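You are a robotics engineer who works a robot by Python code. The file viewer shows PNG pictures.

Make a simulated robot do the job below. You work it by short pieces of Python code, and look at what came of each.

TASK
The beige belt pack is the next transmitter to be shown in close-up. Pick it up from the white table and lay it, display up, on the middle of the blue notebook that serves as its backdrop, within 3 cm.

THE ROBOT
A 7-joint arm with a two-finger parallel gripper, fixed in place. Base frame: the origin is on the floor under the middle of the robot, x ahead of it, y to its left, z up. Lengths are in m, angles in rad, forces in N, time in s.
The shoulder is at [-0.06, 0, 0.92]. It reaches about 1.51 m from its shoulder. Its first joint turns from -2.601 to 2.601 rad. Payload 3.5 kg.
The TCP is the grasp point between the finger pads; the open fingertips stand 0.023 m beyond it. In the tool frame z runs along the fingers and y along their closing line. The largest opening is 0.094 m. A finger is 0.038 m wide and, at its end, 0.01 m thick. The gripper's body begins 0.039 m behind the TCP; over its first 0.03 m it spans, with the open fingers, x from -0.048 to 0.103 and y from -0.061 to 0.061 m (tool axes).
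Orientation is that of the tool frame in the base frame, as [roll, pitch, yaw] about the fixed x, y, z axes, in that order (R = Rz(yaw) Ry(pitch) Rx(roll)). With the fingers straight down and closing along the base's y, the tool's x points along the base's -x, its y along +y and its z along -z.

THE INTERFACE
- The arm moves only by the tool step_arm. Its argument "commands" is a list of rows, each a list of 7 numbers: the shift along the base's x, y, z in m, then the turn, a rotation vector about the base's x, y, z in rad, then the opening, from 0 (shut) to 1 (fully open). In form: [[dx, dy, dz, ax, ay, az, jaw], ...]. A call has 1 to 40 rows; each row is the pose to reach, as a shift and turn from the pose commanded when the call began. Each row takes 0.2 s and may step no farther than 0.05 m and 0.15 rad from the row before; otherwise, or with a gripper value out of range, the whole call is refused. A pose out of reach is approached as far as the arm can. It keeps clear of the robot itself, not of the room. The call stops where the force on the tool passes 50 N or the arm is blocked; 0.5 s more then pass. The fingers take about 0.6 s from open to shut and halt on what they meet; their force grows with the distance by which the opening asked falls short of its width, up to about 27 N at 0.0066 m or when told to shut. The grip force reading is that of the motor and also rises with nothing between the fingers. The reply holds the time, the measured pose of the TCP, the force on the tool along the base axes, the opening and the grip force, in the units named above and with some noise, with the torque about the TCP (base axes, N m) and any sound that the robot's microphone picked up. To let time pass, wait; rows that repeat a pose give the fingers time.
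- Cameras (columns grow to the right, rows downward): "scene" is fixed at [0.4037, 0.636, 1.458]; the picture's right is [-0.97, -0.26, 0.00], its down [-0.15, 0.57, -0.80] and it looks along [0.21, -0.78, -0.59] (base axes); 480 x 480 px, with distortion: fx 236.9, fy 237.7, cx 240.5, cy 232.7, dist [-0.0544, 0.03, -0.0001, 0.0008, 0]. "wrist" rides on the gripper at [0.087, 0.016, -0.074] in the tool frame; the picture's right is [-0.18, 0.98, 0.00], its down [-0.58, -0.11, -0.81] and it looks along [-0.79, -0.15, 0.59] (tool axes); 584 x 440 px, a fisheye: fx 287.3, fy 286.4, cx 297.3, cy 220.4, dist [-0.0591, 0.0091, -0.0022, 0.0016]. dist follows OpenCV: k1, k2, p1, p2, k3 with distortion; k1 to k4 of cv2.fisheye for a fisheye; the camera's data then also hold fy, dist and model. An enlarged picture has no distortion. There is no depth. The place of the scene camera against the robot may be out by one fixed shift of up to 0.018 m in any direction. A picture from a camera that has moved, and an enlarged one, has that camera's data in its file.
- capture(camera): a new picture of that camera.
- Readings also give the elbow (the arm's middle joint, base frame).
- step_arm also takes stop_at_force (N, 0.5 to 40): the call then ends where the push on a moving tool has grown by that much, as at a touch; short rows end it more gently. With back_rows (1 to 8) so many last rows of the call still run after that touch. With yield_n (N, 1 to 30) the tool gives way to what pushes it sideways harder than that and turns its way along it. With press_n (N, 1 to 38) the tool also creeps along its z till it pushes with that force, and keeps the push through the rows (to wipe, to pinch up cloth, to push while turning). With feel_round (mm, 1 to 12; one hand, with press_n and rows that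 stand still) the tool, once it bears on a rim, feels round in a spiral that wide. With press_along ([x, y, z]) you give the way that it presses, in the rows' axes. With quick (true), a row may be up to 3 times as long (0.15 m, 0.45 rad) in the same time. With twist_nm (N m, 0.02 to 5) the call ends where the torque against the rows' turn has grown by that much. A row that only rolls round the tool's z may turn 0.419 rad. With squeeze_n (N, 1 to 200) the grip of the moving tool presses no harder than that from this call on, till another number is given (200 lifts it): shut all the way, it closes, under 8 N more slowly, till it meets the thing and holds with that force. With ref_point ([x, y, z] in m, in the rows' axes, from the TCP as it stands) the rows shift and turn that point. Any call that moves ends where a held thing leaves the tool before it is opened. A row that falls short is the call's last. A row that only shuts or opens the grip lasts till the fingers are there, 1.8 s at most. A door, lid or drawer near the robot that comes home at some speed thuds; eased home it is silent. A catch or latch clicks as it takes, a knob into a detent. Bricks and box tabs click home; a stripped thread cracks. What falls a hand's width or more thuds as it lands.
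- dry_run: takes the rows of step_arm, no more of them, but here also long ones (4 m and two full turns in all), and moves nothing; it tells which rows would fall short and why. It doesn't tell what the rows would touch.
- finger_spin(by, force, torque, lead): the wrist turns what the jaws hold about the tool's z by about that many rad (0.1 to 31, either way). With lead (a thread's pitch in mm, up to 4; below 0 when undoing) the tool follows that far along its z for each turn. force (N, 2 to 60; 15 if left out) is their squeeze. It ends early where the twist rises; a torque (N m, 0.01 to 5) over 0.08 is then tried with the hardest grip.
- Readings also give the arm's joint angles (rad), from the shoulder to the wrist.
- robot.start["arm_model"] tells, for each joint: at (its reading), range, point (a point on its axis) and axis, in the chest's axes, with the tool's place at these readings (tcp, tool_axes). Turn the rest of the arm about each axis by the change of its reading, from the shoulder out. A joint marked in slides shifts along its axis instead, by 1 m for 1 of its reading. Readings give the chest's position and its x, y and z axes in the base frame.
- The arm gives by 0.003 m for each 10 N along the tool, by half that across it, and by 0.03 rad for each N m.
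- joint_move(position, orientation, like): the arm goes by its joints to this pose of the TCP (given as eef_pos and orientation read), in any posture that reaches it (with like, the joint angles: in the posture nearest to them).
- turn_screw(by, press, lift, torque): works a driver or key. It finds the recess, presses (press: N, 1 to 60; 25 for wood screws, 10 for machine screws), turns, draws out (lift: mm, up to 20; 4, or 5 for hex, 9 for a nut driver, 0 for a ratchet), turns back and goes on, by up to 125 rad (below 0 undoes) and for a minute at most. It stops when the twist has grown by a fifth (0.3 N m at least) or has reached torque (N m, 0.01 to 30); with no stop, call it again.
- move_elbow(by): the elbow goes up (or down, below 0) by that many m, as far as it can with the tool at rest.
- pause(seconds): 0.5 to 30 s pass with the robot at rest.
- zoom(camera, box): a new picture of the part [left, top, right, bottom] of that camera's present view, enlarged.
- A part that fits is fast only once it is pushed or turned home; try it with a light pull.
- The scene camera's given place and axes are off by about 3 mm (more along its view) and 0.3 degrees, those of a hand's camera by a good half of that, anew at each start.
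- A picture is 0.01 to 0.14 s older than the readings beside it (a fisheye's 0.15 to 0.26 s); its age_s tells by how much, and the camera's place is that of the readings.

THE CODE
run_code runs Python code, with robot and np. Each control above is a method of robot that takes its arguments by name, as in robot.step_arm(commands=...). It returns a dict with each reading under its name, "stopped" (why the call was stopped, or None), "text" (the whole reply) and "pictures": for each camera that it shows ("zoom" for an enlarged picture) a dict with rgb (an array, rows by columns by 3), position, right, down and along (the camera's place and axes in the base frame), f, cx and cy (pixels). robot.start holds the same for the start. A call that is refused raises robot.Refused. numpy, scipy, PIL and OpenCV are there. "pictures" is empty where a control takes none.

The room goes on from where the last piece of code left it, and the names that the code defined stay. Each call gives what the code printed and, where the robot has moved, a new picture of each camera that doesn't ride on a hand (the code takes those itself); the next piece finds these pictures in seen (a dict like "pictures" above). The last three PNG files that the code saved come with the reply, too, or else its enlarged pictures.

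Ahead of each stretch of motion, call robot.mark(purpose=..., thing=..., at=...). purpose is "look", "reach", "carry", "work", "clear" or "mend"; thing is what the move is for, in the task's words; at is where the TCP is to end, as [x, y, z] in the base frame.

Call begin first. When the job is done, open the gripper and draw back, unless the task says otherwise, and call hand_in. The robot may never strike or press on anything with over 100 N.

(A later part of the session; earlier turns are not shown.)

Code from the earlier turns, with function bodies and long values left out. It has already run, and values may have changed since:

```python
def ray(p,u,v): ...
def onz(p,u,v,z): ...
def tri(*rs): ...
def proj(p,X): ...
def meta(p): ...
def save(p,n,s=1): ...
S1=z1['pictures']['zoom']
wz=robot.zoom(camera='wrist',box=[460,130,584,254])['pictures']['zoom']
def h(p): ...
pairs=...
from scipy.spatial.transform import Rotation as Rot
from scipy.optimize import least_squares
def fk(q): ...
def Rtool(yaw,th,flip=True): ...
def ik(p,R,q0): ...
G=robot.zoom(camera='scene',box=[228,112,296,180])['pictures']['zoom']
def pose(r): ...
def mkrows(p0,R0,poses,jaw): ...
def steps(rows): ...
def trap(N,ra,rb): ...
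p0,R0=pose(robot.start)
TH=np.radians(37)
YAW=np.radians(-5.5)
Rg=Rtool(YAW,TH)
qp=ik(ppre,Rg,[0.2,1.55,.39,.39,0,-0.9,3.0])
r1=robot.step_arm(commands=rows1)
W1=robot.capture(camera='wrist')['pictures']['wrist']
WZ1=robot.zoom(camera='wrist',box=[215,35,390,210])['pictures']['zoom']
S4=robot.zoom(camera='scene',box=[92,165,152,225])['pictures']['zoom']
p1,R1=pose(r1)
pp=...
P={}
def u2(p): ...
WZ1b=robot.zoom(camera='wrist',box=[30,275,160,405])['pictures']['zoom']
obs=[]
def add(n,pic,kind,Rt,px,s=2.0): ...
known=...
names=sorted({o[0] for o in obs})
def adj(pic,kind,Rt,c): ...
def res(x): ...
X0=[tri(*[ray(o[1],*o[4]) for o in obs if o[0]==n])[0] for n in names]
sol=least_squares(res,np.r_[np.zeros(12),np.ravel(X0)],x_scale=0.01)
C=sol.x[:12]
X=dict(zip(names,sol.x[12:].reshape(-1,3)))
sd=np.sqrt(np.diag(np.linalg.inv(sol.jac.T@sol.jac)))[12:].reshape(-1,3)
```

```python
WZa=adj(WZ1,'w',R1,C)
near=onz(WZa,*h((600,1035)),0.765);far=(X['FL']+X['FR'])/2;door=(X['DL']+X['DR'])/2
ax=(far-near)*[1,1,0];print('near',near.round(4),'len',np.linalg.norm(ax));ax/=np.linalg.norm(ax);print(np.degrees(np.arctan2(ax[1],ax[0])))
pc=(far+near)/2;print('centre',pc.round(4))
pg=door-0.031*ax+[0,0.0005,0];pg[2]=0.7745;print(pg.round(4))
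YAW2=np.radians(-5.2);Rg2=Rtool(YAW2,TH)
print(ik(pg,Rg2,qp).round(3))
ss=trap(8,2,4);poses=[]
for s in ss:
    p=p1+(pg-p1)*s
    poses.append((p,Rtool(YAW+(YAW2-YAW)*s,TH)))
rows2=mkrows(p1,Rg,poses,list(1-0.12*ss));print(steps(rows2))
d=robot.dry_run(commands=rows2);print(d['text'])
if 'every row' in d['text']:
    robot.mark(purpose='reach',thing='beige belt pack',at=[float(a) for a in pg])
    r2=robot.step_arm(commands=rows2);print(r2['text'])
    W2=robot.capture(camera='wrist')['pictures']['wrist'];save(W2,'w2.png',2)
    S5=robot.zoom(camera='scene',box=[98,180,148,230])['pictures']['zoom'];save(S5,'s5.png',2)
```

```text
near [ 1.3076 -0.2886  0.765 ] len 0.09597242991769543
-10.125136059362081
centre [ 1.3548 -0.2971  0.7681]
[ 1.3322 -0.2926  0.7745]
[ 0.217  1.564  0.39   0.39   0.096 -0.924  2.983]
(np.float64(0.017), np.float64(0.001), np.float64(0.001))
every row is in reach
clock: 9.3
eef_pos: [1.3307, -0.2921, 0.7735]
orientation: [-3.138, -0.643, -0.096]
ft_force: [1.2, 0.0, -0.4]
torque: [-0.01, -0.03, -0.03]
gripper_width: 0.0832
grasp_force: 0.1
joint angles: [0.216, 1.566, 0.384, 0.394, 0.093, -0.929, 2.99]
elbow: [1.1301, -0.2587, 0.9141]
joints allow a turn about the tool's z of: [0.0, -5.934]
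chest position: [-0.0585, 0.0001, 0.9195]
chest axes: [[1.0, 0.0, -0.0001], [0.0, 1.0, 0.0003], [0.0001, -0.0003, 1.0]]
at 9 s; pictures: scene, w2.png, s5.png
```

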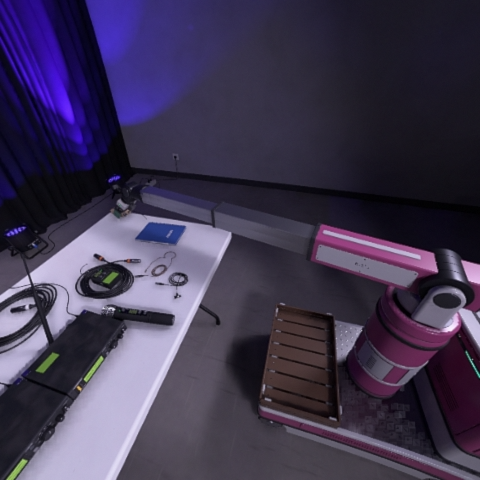

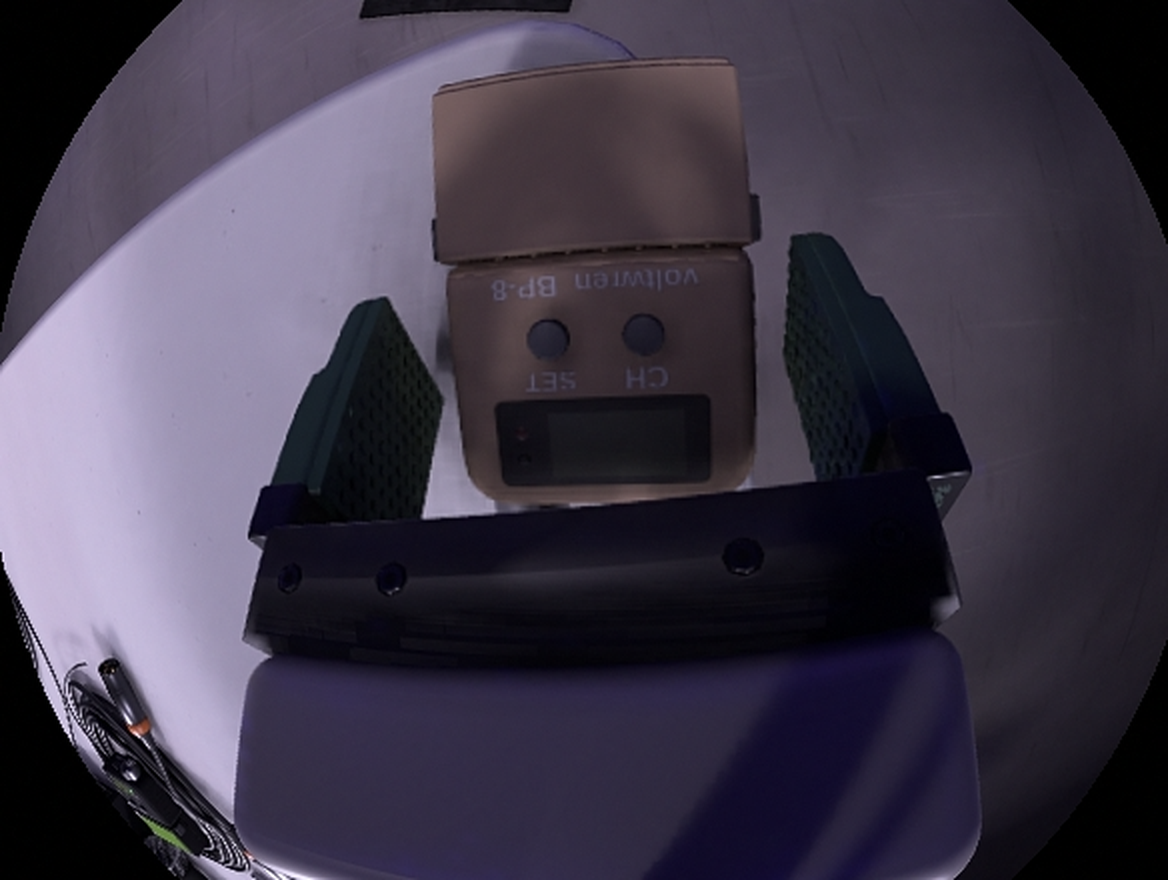

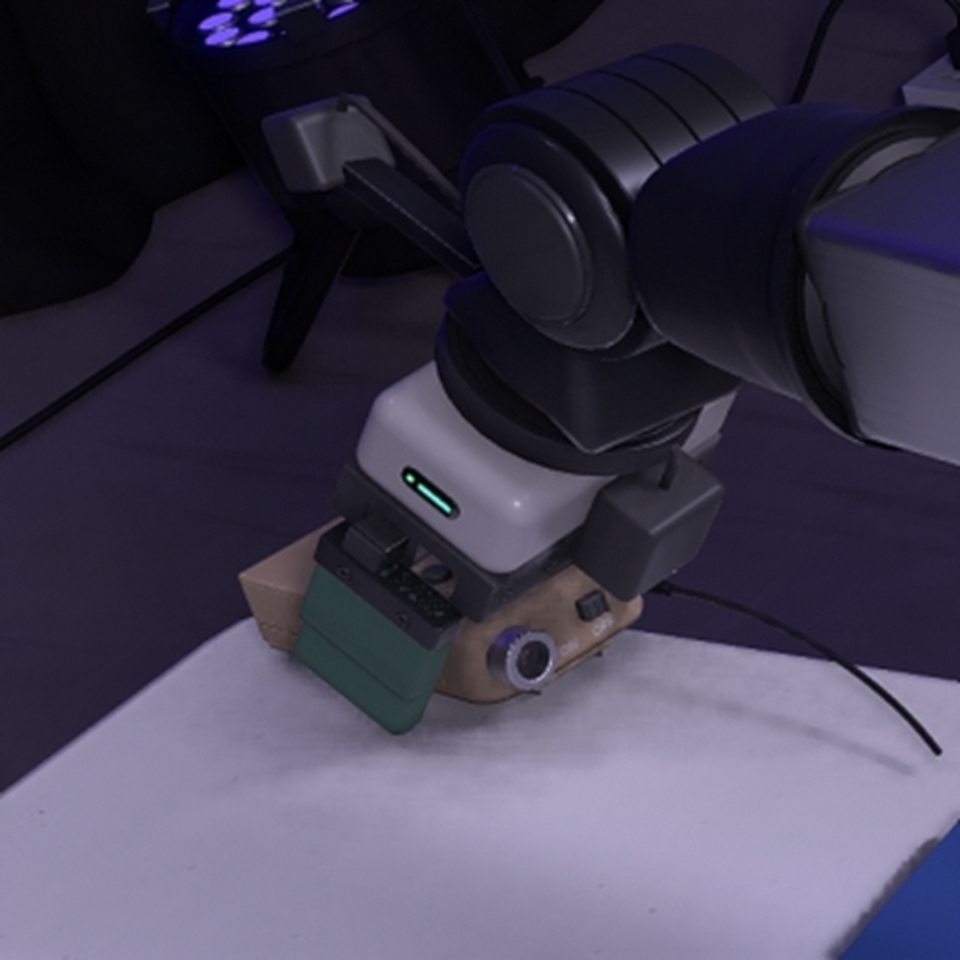

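```python
p2,R2=pose(r2)
WZ2=robot.zoom(camera='wrist',box=[170,20,430,280])['pictures']['zoom'];save(WZ2,'wz2.png',2)
W2a=adj(W2,'w',R2,C)
f=np.array([np.cos(-0.096),np.sin(-0.096),0]);l=np.array([-f[1],f[0],0])
for n,px,z in (('latchR',(758,241),0.767),('latchL',(436,261),0.767),('tipR',(793,238),0.7665),('tipL',(386,298),0.7665),('doorR',(749,243),0.771),('doorL',(440,264),0.771)):
    x=onz(W2a,*h(px),z)-p2;print(n,(x@f).round(4),(x@l).round(4))
S1a=adj(S1,'s',None,C)
nb=np.array([onz(S1a,*h(p),0.753) for p in [(362,472),(690,510),(775,371),(477,338)]]);print(nb.round(4));NB=nb.mean(0);print(NB.round(4),np.linalg.norm(nb-np.roll(nb,1,0),axis=1).round(4))
e=(nb[0]-nb[1])+(nb[3]-nb[2]);nby=np.arctan2(e[1],e[0]);print(np.degrees(nby))
```

```text
latchR 0.0286 -0.0372
latchL 0.0345 0.0313
tipR 0.0288 -0.045
tipL 0.0288 0.0454
doorR 0.0282 -0.0346
doorL 0.0333 0.0289
[[ 1.1325 -0.0982  0.753 ]
 [ 0.921  -0.1165  0.753 ]
 [ 0.935  -0.2629  0.753 ]
 [ 1.1469 -0.2468  0.753 ]]
[ 1.0338 -0.1811  0.753 ] [0.1493 0.2123 0.1471 0.2125]
4.640783235086117
at 9 s; pictures: wz2.png
```

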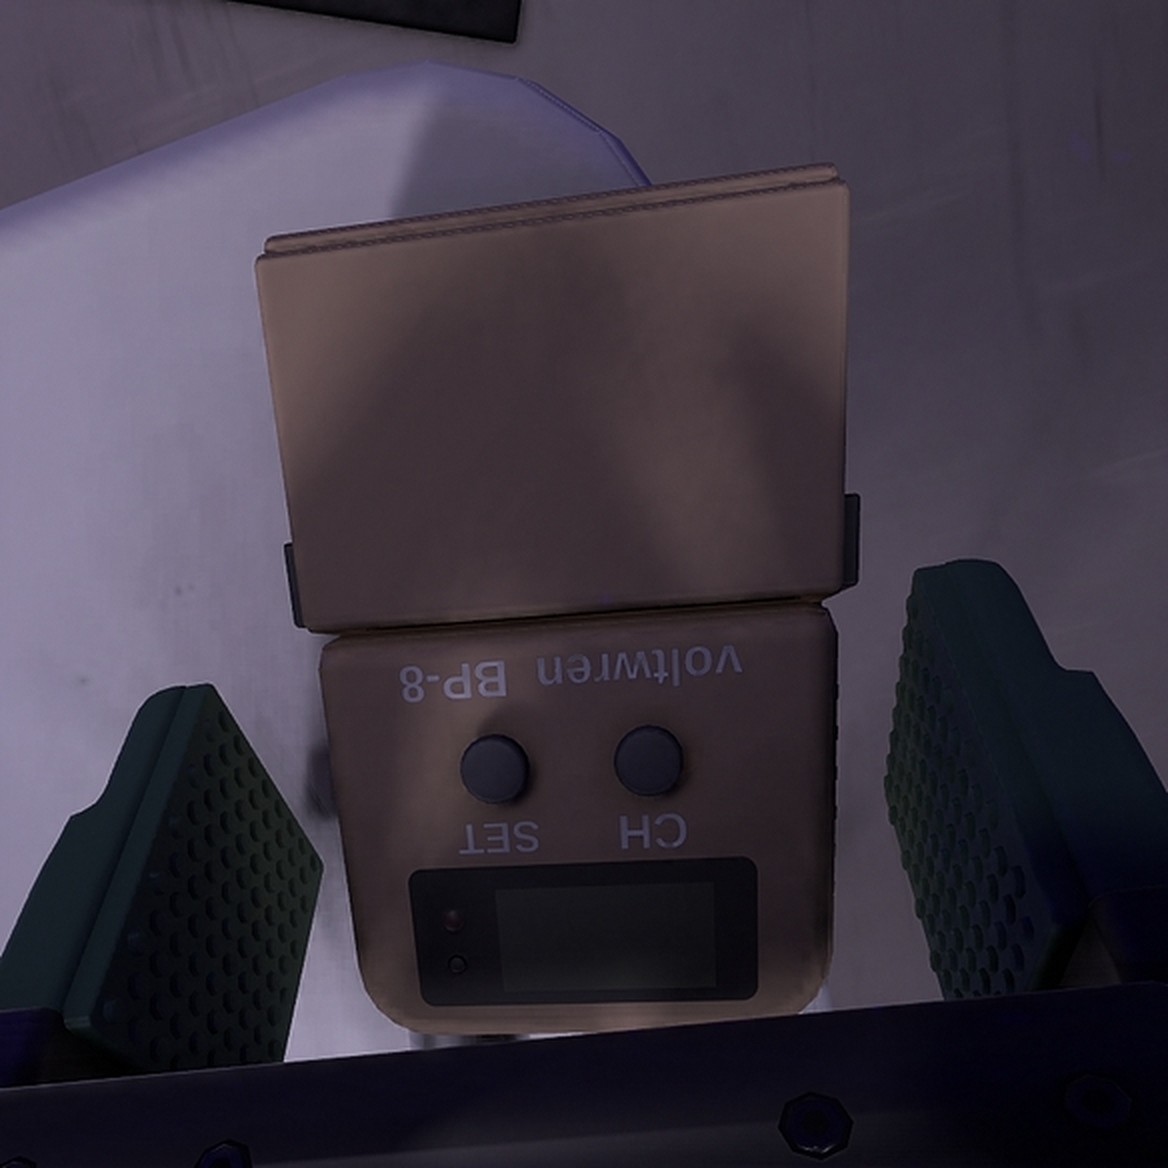

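```python
sh=-0.0035*f
robot.mark(purpose='reach',thing='beige belt pack',at=[float(a) for a in p2+sh])
rows3=[[float(sh[0]),float(sh[1]),0,0,0,0,0.80],[float(sh[0]),float(sh[1]),0,0,0,0,0.0]]
r3=robot.step_arm(commands=rows3,squeeze_n=24);print(r3['text'])
W3=robot.capture(camera='wrist')['pictures']['wrist']
WZ3=robot.zoom(camera='wrist',box=[170,20,430,280])['pictures']['zoom'];save(WZ3,'wz3.png',2)
S6=robot.zoom(camera='scene',box=[98,180,148,230])['pictures']['zoom'];save(S6,'s6.png',2)
```

```text
clock: 10.4
eef_pos: [1.3278, -0.2919, 0.7737]
orientation: [-3.138, -0.643, -0.098]
ft_force: [-0.4, -0.2, 0.5]
torque: [0.03, -0.01, 0.03]
gripper_width: 0.0648
grasp_force: 24.0
joint angles: [0.216, 1.566, 0.382, 0.391, 0.094, -0.929, 2.99]
elbow: [1.1265, -0.2599, 0.9118]
joints allow a turn about the tool's z of: [0.0, -5.934]
chest position: [-0.0585, 0.0001, 0.9195]
chest axes: [[1.0, 0.0, -0.0001], [0.0, 1.0, 0.0003], [0.0001, -0.0003, 1.0]]
at 10 s; pictures: scene, wz3.png, s6.png
```

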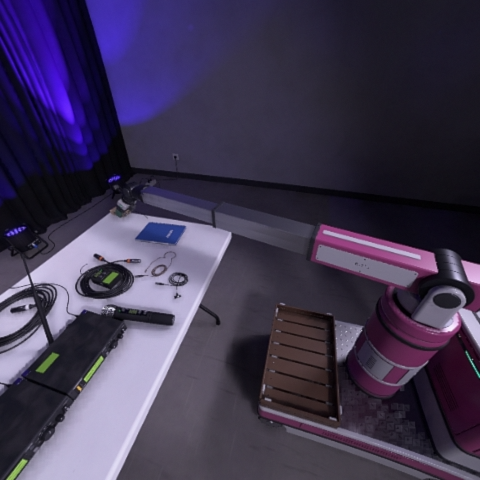

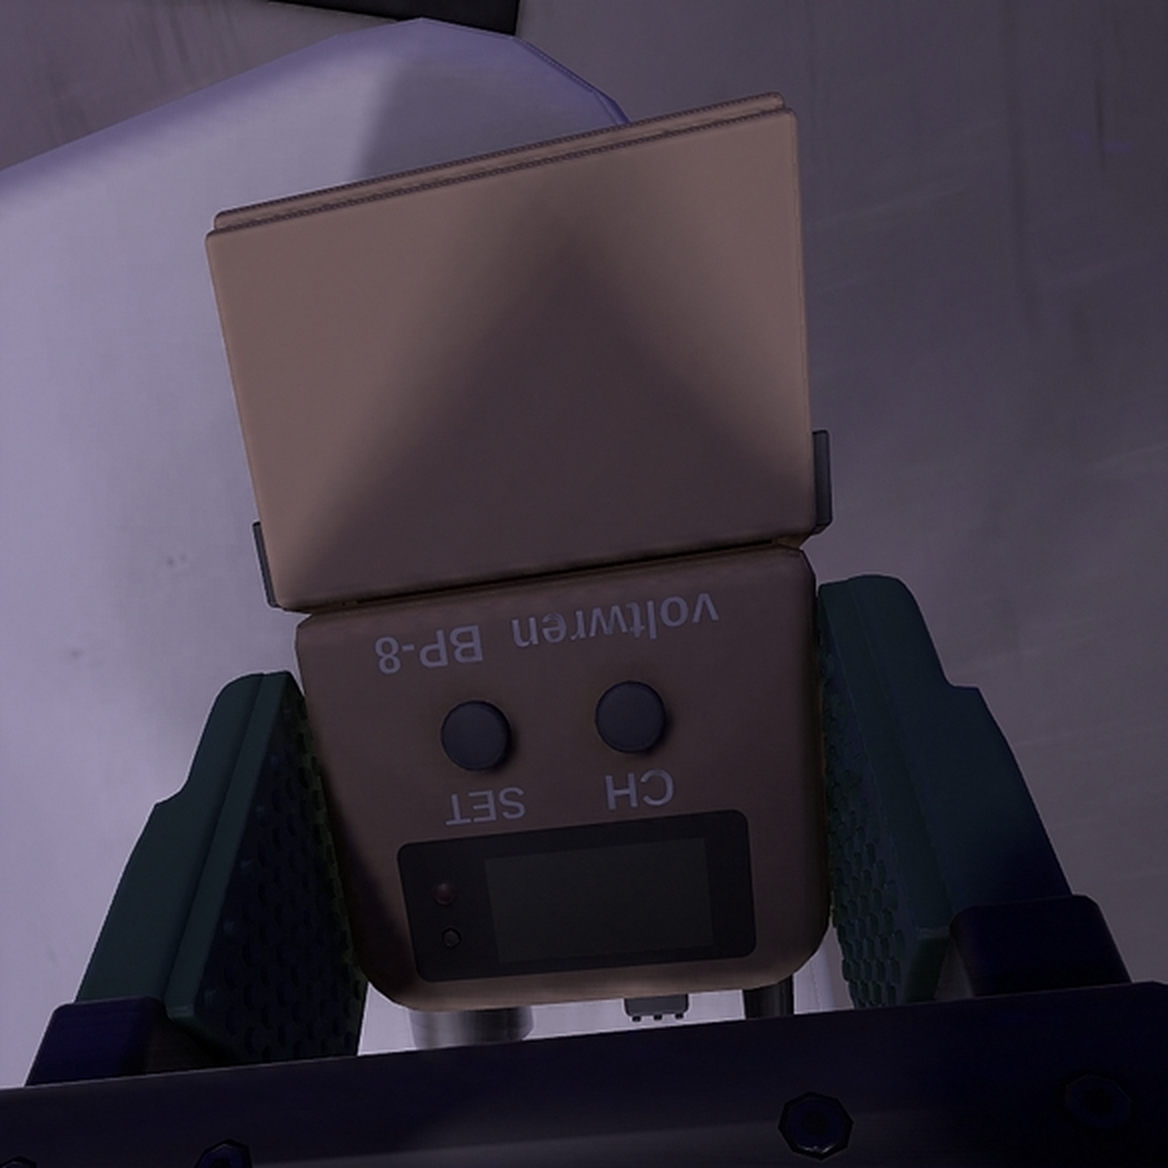

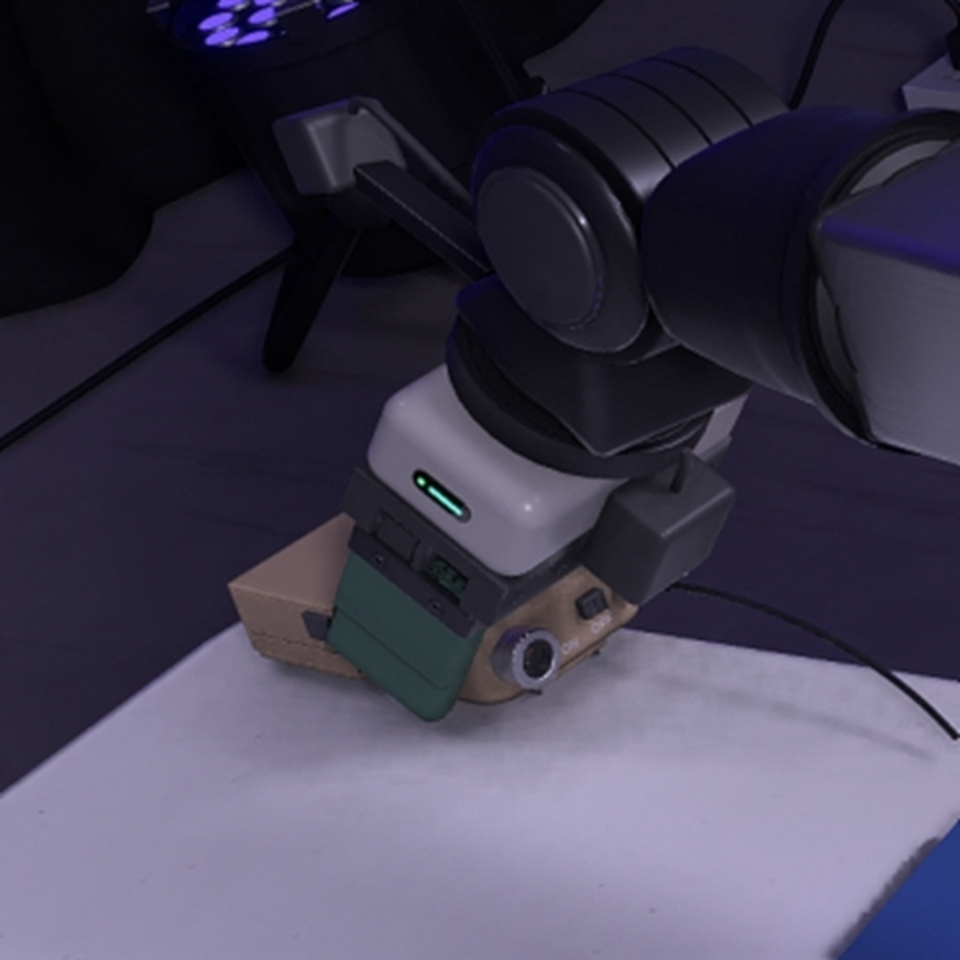

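```python
p3,R3=pose(r3);WZ3a=adj(WZ3,'w',R3,C)
fl,fr=[onz(WZ3a,*h(p),0.7712) for p in ((206,236),(795,112))];ne=onz(WZ3a,*h((590,1003)),0.765)
cen=((fl+fr)/2+ne)/2;e=fl-fr;pyaw=np.arctan2(-e[0],e[1]);print(cen.round(4),np.degrees(pyaw))
dyaw=nby-pyaw;Rz=Rot.from_rotvec([0,0,dyaw]).as_matrix()
pl=NB-Rz@(cen-p3);pl[2]=p3[2]+0.012;print(pl.round(4),np.degrees(dyaw))
hov=pl+[0,0,0.012]
D=hov-p3
B=np.array([[0,0,0],[0,0,0.085],[D[0],D[1],0.10],D])
t=np.linspace(0,1,400)[:,None]
cur=(1-t)**3*B[0]+3*(1-t)**2*t*B[1]+3*(1-t)*t**2*B[2]+t**3*B[3]
L=np.r_[0,np.cumsum(np.linalg.norm(np.diff(cur,axis=0),axis=1))];L/=L[-1]
rows4=[]
for s in trap(16,4,5):
    p=np.array([np.interp(s,L,cur[:,i]) for i in range(3)]);w_=np.clip((s-0.05)/0.85,0,1);w_=w_*w_*(3-2*w_)
    rows4.append([float(a) for a in np.r_[p,0,0,dyaw*w_,0.0]])
print(np.round(rows4,3)[:,[0,1,2,5]],steps(rows4))
d=robot.dry_run(commands=rows4);print(d['text'])
if 'every row' in d['text']:
    robot.mark(purpose='carry',thing='beige belt pack',at=[float(a) for a in pl])
    r4=robot.step_arm(commands=rows4);print(r4['text'])
    W4=robot.capture(camera='wrist')['pictures']['wrist'];save(W4,'w4.png',2)
    WZ4=robot.zoom(camera='wrist',box=[170,20,430,280])['pictures']['zoom'];save(WZ4,'wz4.png',2)
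    S7=robot.zoom(camera='scene',box=[125,185,195,255])['pictures']['zoom'];save(S7,'s7.png',2)
```

```text
[ 1.3545 -0.2959  0.7681] -6.770204352403639
[ 1.0068 -0.1825  0.7857] 11.410987587489755
[[-0.     0.     0.004  0.   ]
 [-0.004  0.001  0.016  0.   ]
 [-0.017  0.006  0.032  0.002]
 [-0.041  0.014  0.046  0.011]
 [-0.071  0.024  0.057  0.031]
 [-0.102  0.035  0.065  0.056]
 [-0.133  0.045  0.07   0.085]
 [-0.165  0.056  0.073  0.116]
 [-0.196  0.067  0.073  0.145]
 [-0.228  0.078  0.072  0.17 ]
 [-0.259  0.088  0.067  0.189]
 [-0.287  0.098  0.059  0.198]
 [-0.307  0.105  0.049  0.199]
 [-0.318  0.108  0.037  0.199]
 [-0.321  0.109  0.027  0.199]
 [-0.321  0.109  0.024  0.199]] (np.float64(0.0335), np.float64(0.0305), np.float64(0.0305))
every row is in reach
clock: 13.9
eef_pos: [1.0051, -0.1816, 0.7975]
orientation: [-3.138, -0.646, 0.104]
ft_force: [-0.3, -0.3, -1.0]
torque: [0.03, 0.03, 0.0]
gripper_width: 0.0648
grasp_force: 24.3
joint angles: [0.197, 1.587, 0.216, 0.225, 0.225, -0.976, 2.77]
elbow: [0.8043, -0.1704, 0.9343]
joints allow a turn about the tool's z of: [0.175, -5.76]
chest position: [-0.0586, 0.0003, 0.9195]
chest axes: [[1.0, 0.0, 0.0], [0.0, 1.0, 0.0001], [0.0, -0.0001, 1.0]]
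at 14 s; pictures: scene, w4.png, wz4.png, s7.png
```

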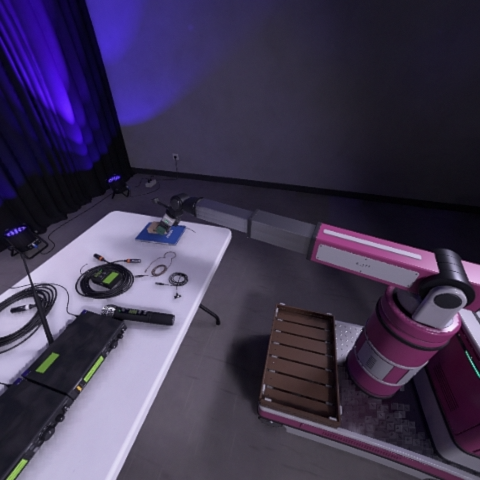

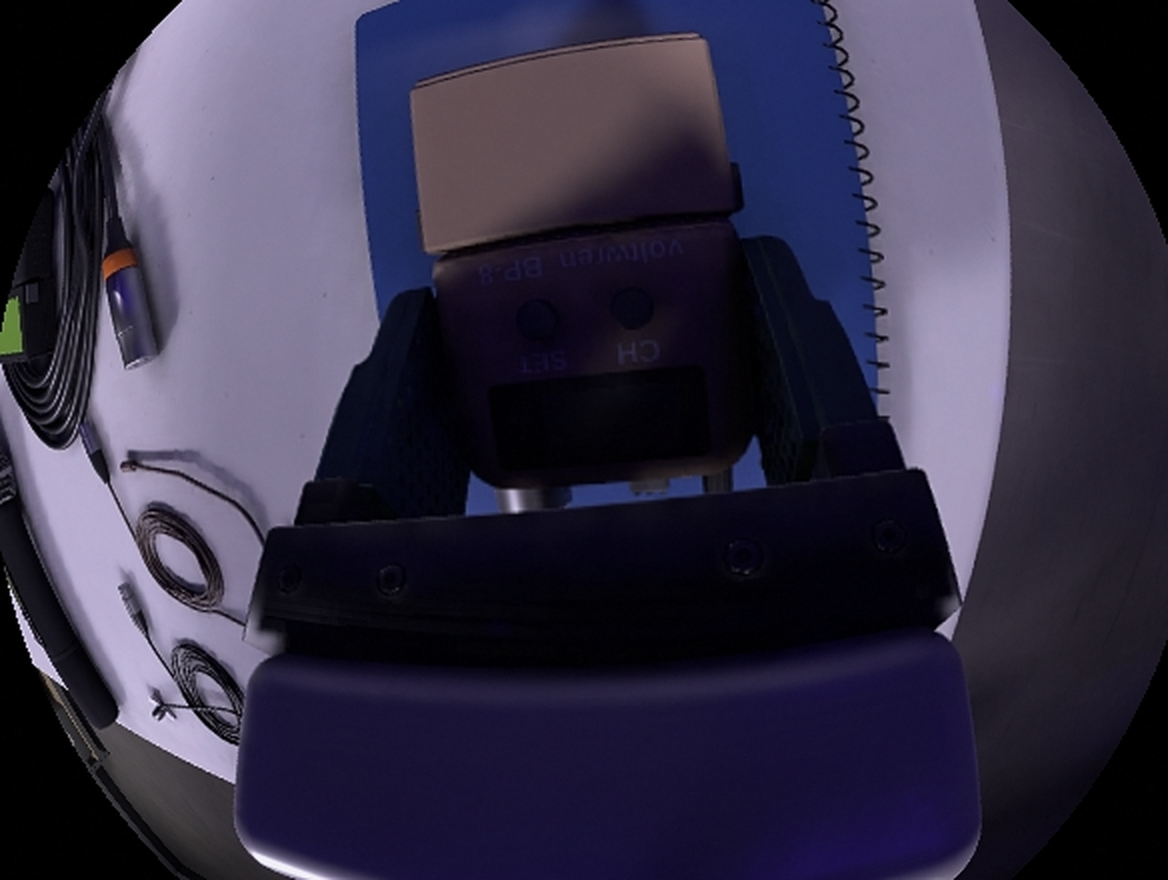

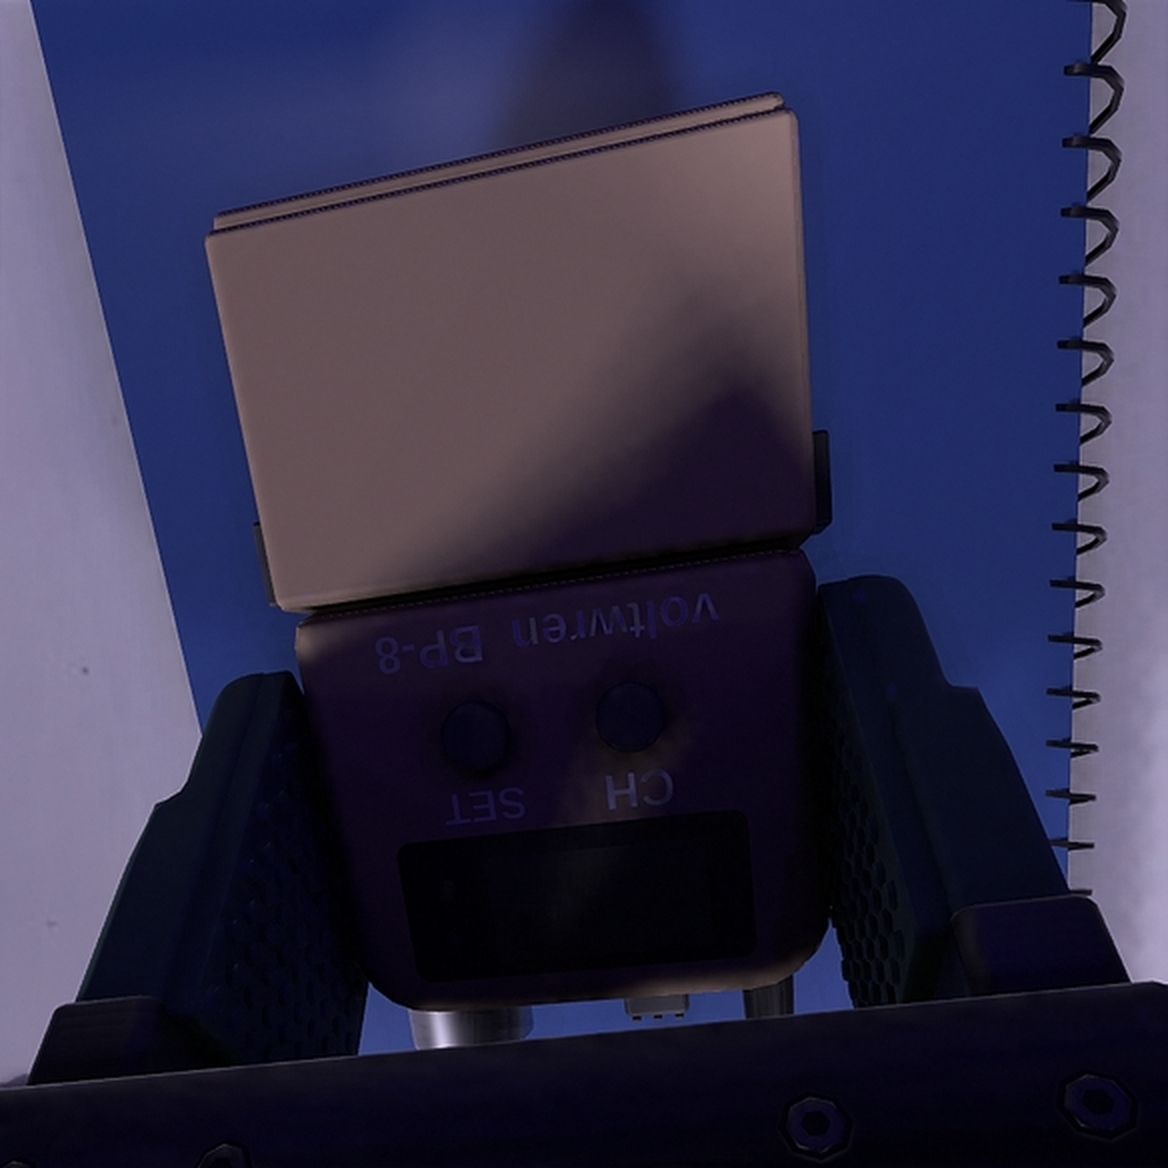

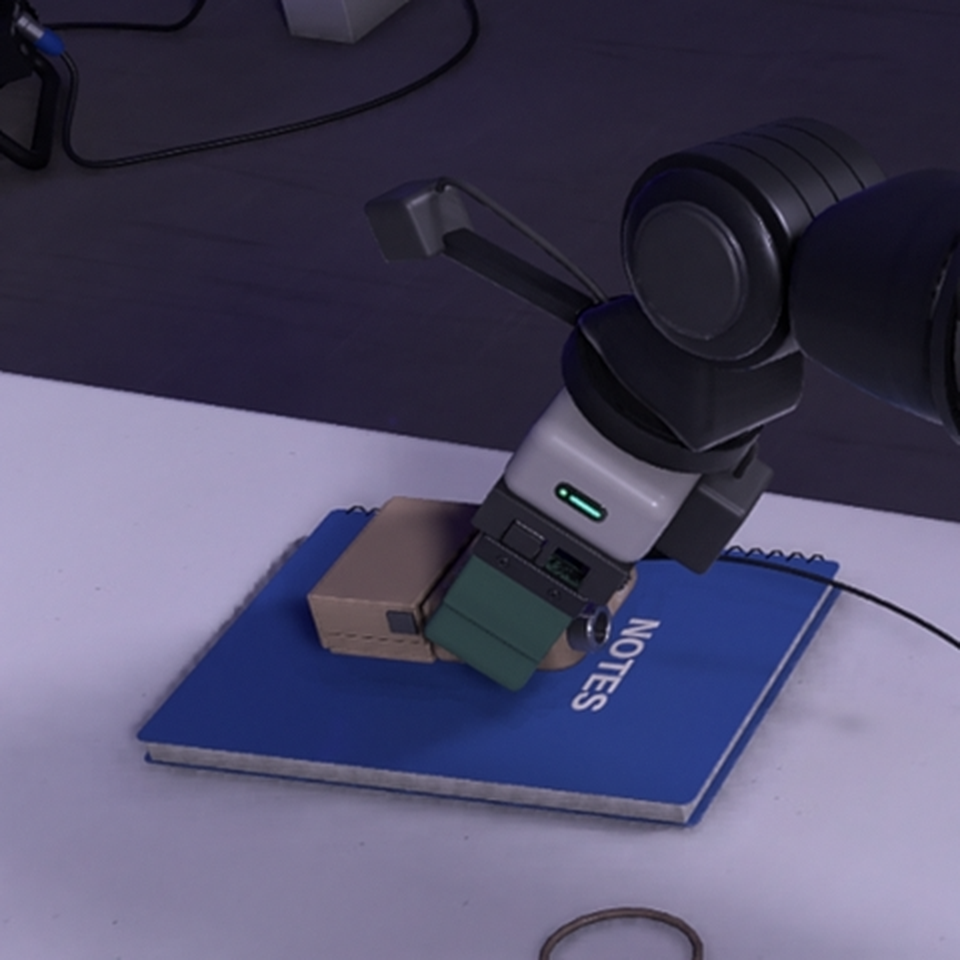

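```python
p4,R4=pose(r4)
robot.mark(purpose='carry',thing='beige belt pack',at=[float(a) for a in pl])
rows5=[[0.001*min(1,-z/0.009),0,z,0,0,0,0.0] for z in (-0.0045,-0.008,-0.0105,-0.012,-0.0135,-0.015,-0.0165)]
r5=robot.step_arm(commands=rows5,stop_at_force=2.5);print(r5['text'])
S8=robot.zoom(camera='scene',box=[135,205,185,255])['pictures']['zoom'];save(S8,'s8.png',2)
WZ5=robot.zoom(camera='wrist',box=[170,20,430,280])['pictures']['zoom'];save(WZ5,'wz5.png',2)
```

```text
clock: 15.6
eef_pos: [1.006, -0.1812, 0.7872]
orientation: [-3.138, -0.646, 0.104]
ft_force: [-0.1, 0.4, -0.4]
torque: [0.02, 0.02, -0.01]
gripper_width: 0.0648
grasp_force: 24.1
joint angles: [0.197, 1.576, 0.218, 0.225, 0.227, -0.965, 2.766]
elbow: [0.8075, -0.1754, 0.9249]
joints allow a turn about the tool's z of: [0.175, -5.76]
chest position: [-0.0587, 0.0003, 0.9195]
chest axes: [[1.0, 0.0, 0.0001], [0.0, 1.0, 0.0001], [-0.0001, -0.0001, 1.0]]
stopped in row 6: the force on the tool changed by as much as was asked; the commanded pose now lies on the row's line, as far along as the tool got
at 16 s; pictures: scene, s8.png, wz5.png
```

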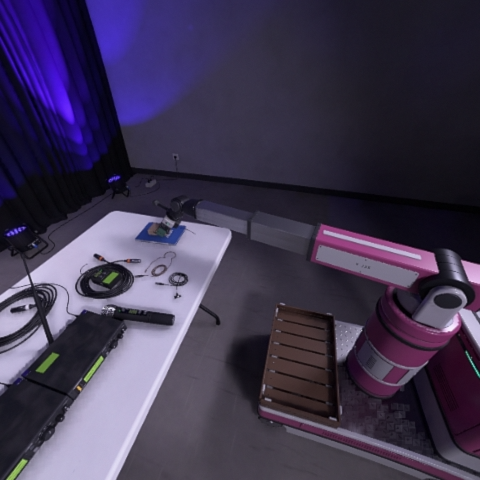

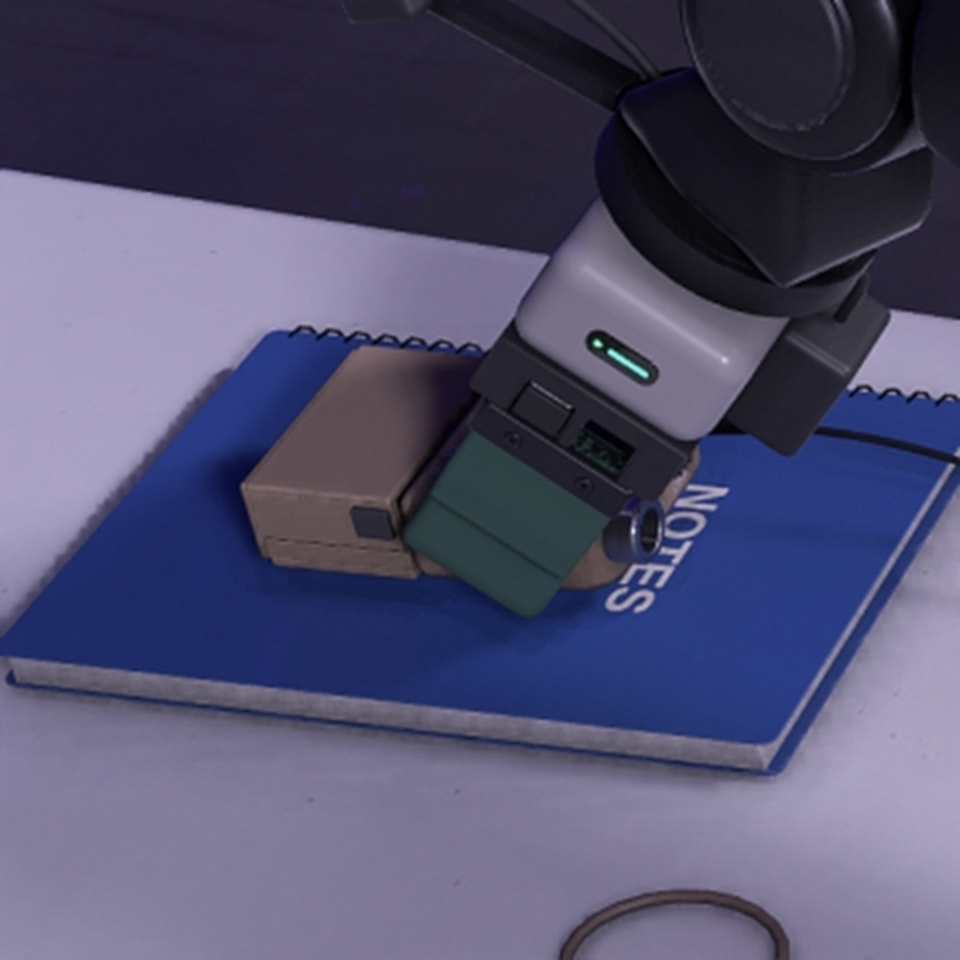

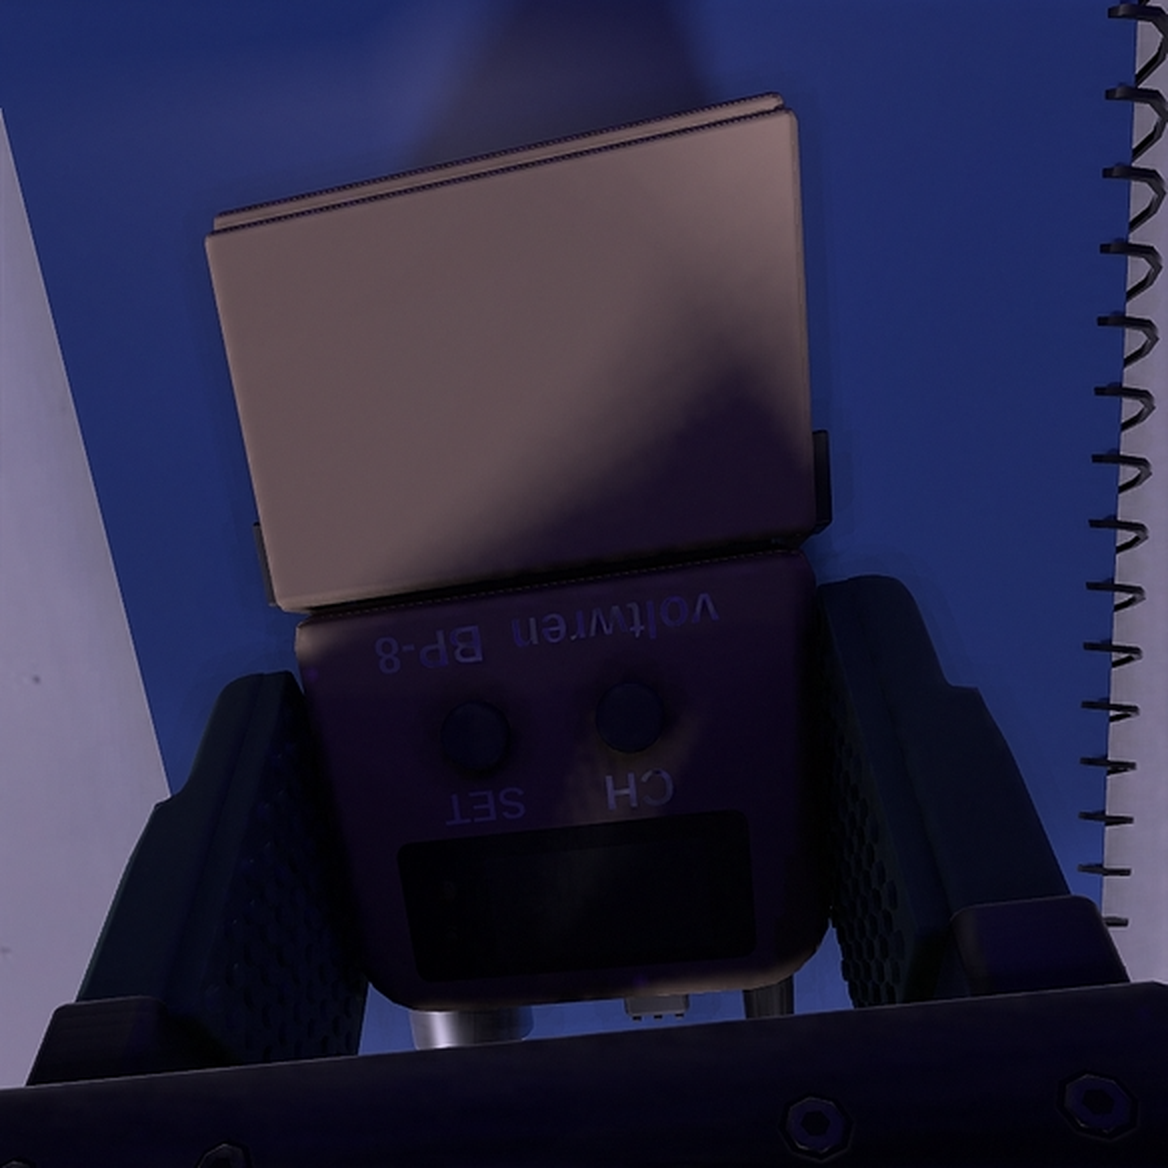

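```python
p5,R5=pose(r5)
f5=np.array([np.cos(0.104),np.sin(0.104),0])
rows6=[[0,0,0,0,0,0,0.92]]
for s in trap(8,3,3):
    p=-f5*(0.03*s+0.05*s*s)+np.array([0,0,0.15*s])
    rows6.append([float(a) for a in np.r_[p,0,0,0,1.0]])
print(steps(rows6))
robot.mark(purpose='clear',thing='beige belt pack',at=[float(a) for a in p5+rows6[-1][:3]])
r6=robot.step_arm(commands=rows6);print(r6['text'])
W6=robot.capture(camera='wrist')['pictures']['wrist']
WZ6=robot.zoom(camera='wrist',box=[170,0,430,260])['pictures']['zoom'];save(WZ6,'wz6.png',2)
S9=robot.zoom(camera='scene',box=[128,198,198,268])['pictures']['zoom'];save(S9,'s9.png',2)
```

```text
(np.float64(0.035), np.float64(0.0), np.float64(0.0))
clock: 18.1
eef_pos: [0.9266, -0.1896, 0.9365]
orientation: [-3.14, -0.646, 0.108]
ft_force: [-0.3, 0.3, 0.3]
torque: [0.01, -0.02, 0.0]
gripper_width: 0.094
grasp_force: 0.1
joint angles: [0.223, 1.74, 0.187, 0.194, 0.218, -1.129, 2.779]
elbow: [0.7273, -0.1802, 1.0605]
joints allow a turn about the tool's z of: [0.175, -5.76]
chest position: [-0.0587, 0.0003, 0.9195]
chest axes: [[1.0, 0.0, 0.0001], [0.0, 1.0, 0.0001], [-0.0001, -0.0001, 1.0]]
at 18 s; pictures: scene, wz6.png, s9.png
```

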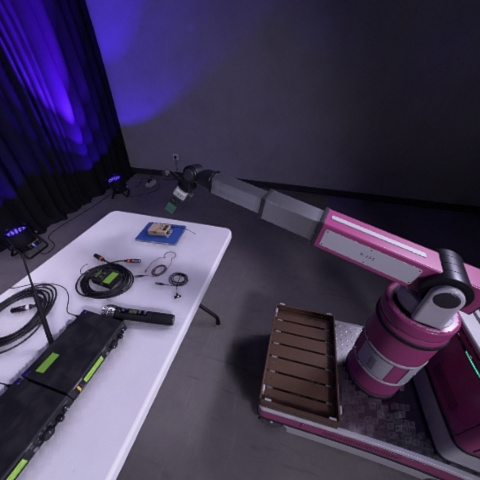

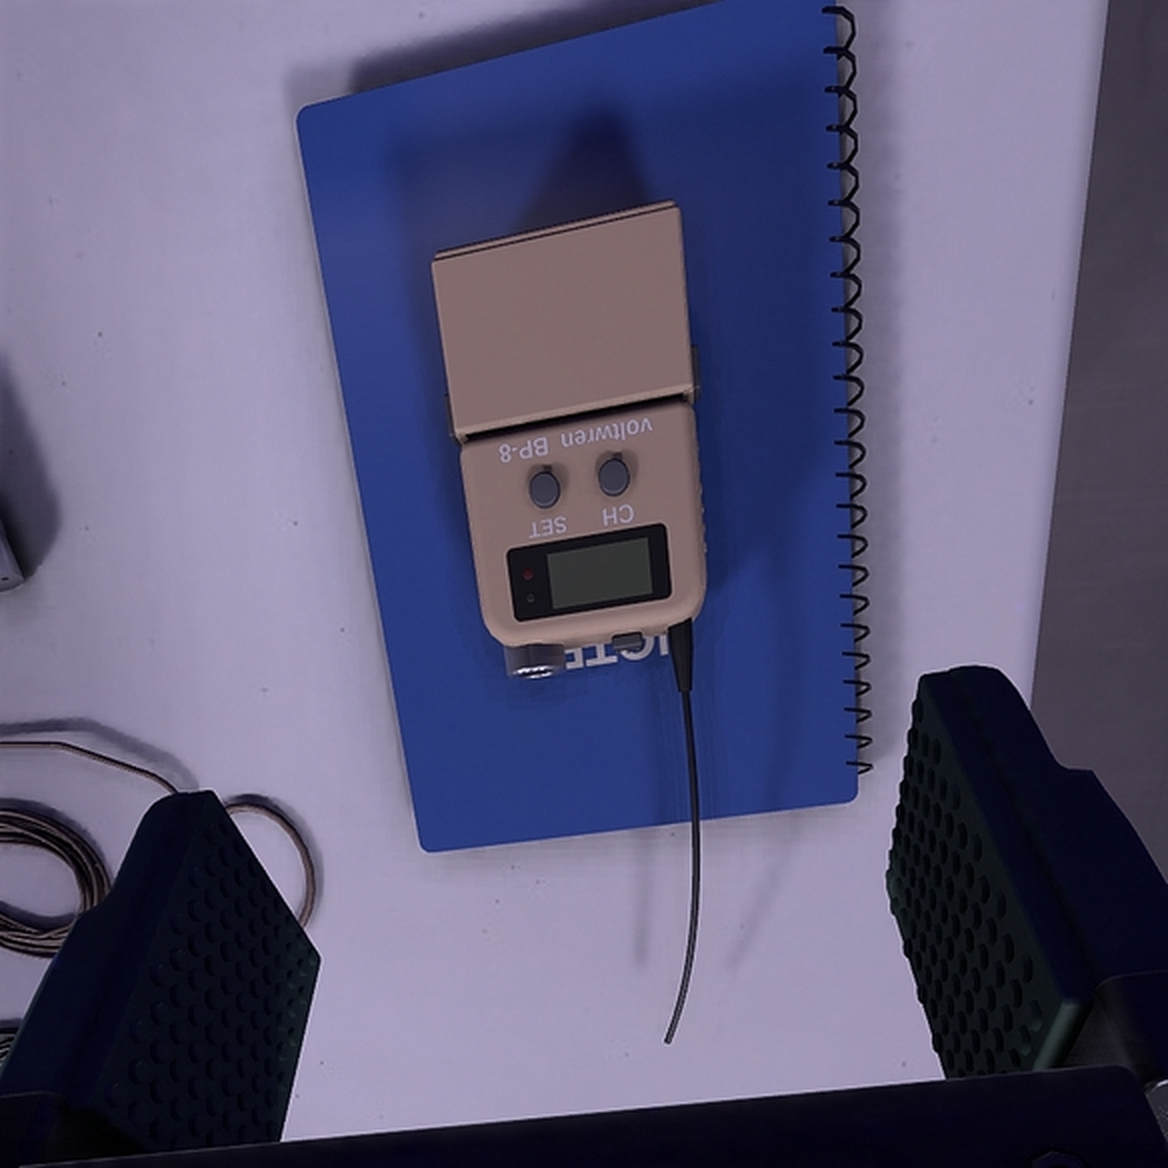

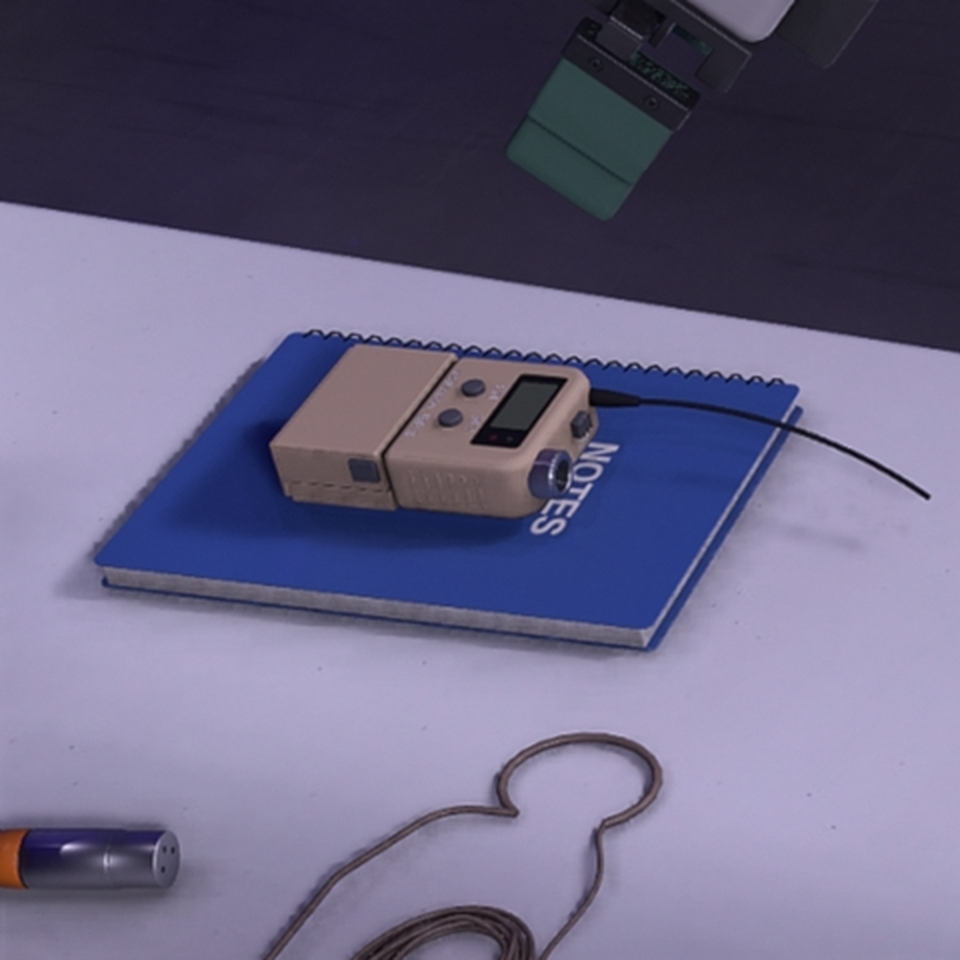

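```python
p6,R6=pose(r6);A=adj(WZ6,'w',R6,C);S9a=adj(S9,'s',None,C)
a=onz(A,*h((294,108)),0.754);b=onz(A,*h((859,801)),0.754);nbc=(a+b)/2
fl,e1=tri(ray(A,*h((432,263))),ray(S9a,*h((269,443))));fr,e2=tri(ray(A,*h((679,206))),ray(S9a,*h((353,346))))
ne=onz(A,*h((600,636)),0.779);c=((fl+fr)/2+ne)/2
print('notebook',nbc.round(4),'was',NB.round(4),'pack',c.round(4),'offset mm',(1000*np.linalg.norm((c-nbc)[:2])).round(1),fl.round(4),fr.round(4))
```

```text
notebook [ 1.0348 -0.1827  0.754 ] was [ 1.0338 -0.1811  0.753 ] pack [ 1.0355 -0.1795  0.7811] offset mm 3.3 [ 1.0798 -0.1429  0.7837] [ 1.086  -0.2069  0.7826]
at 18 s; pictures: none, as the robot has not moved
```

Request:
hand_in()

```text
Handed in.
```

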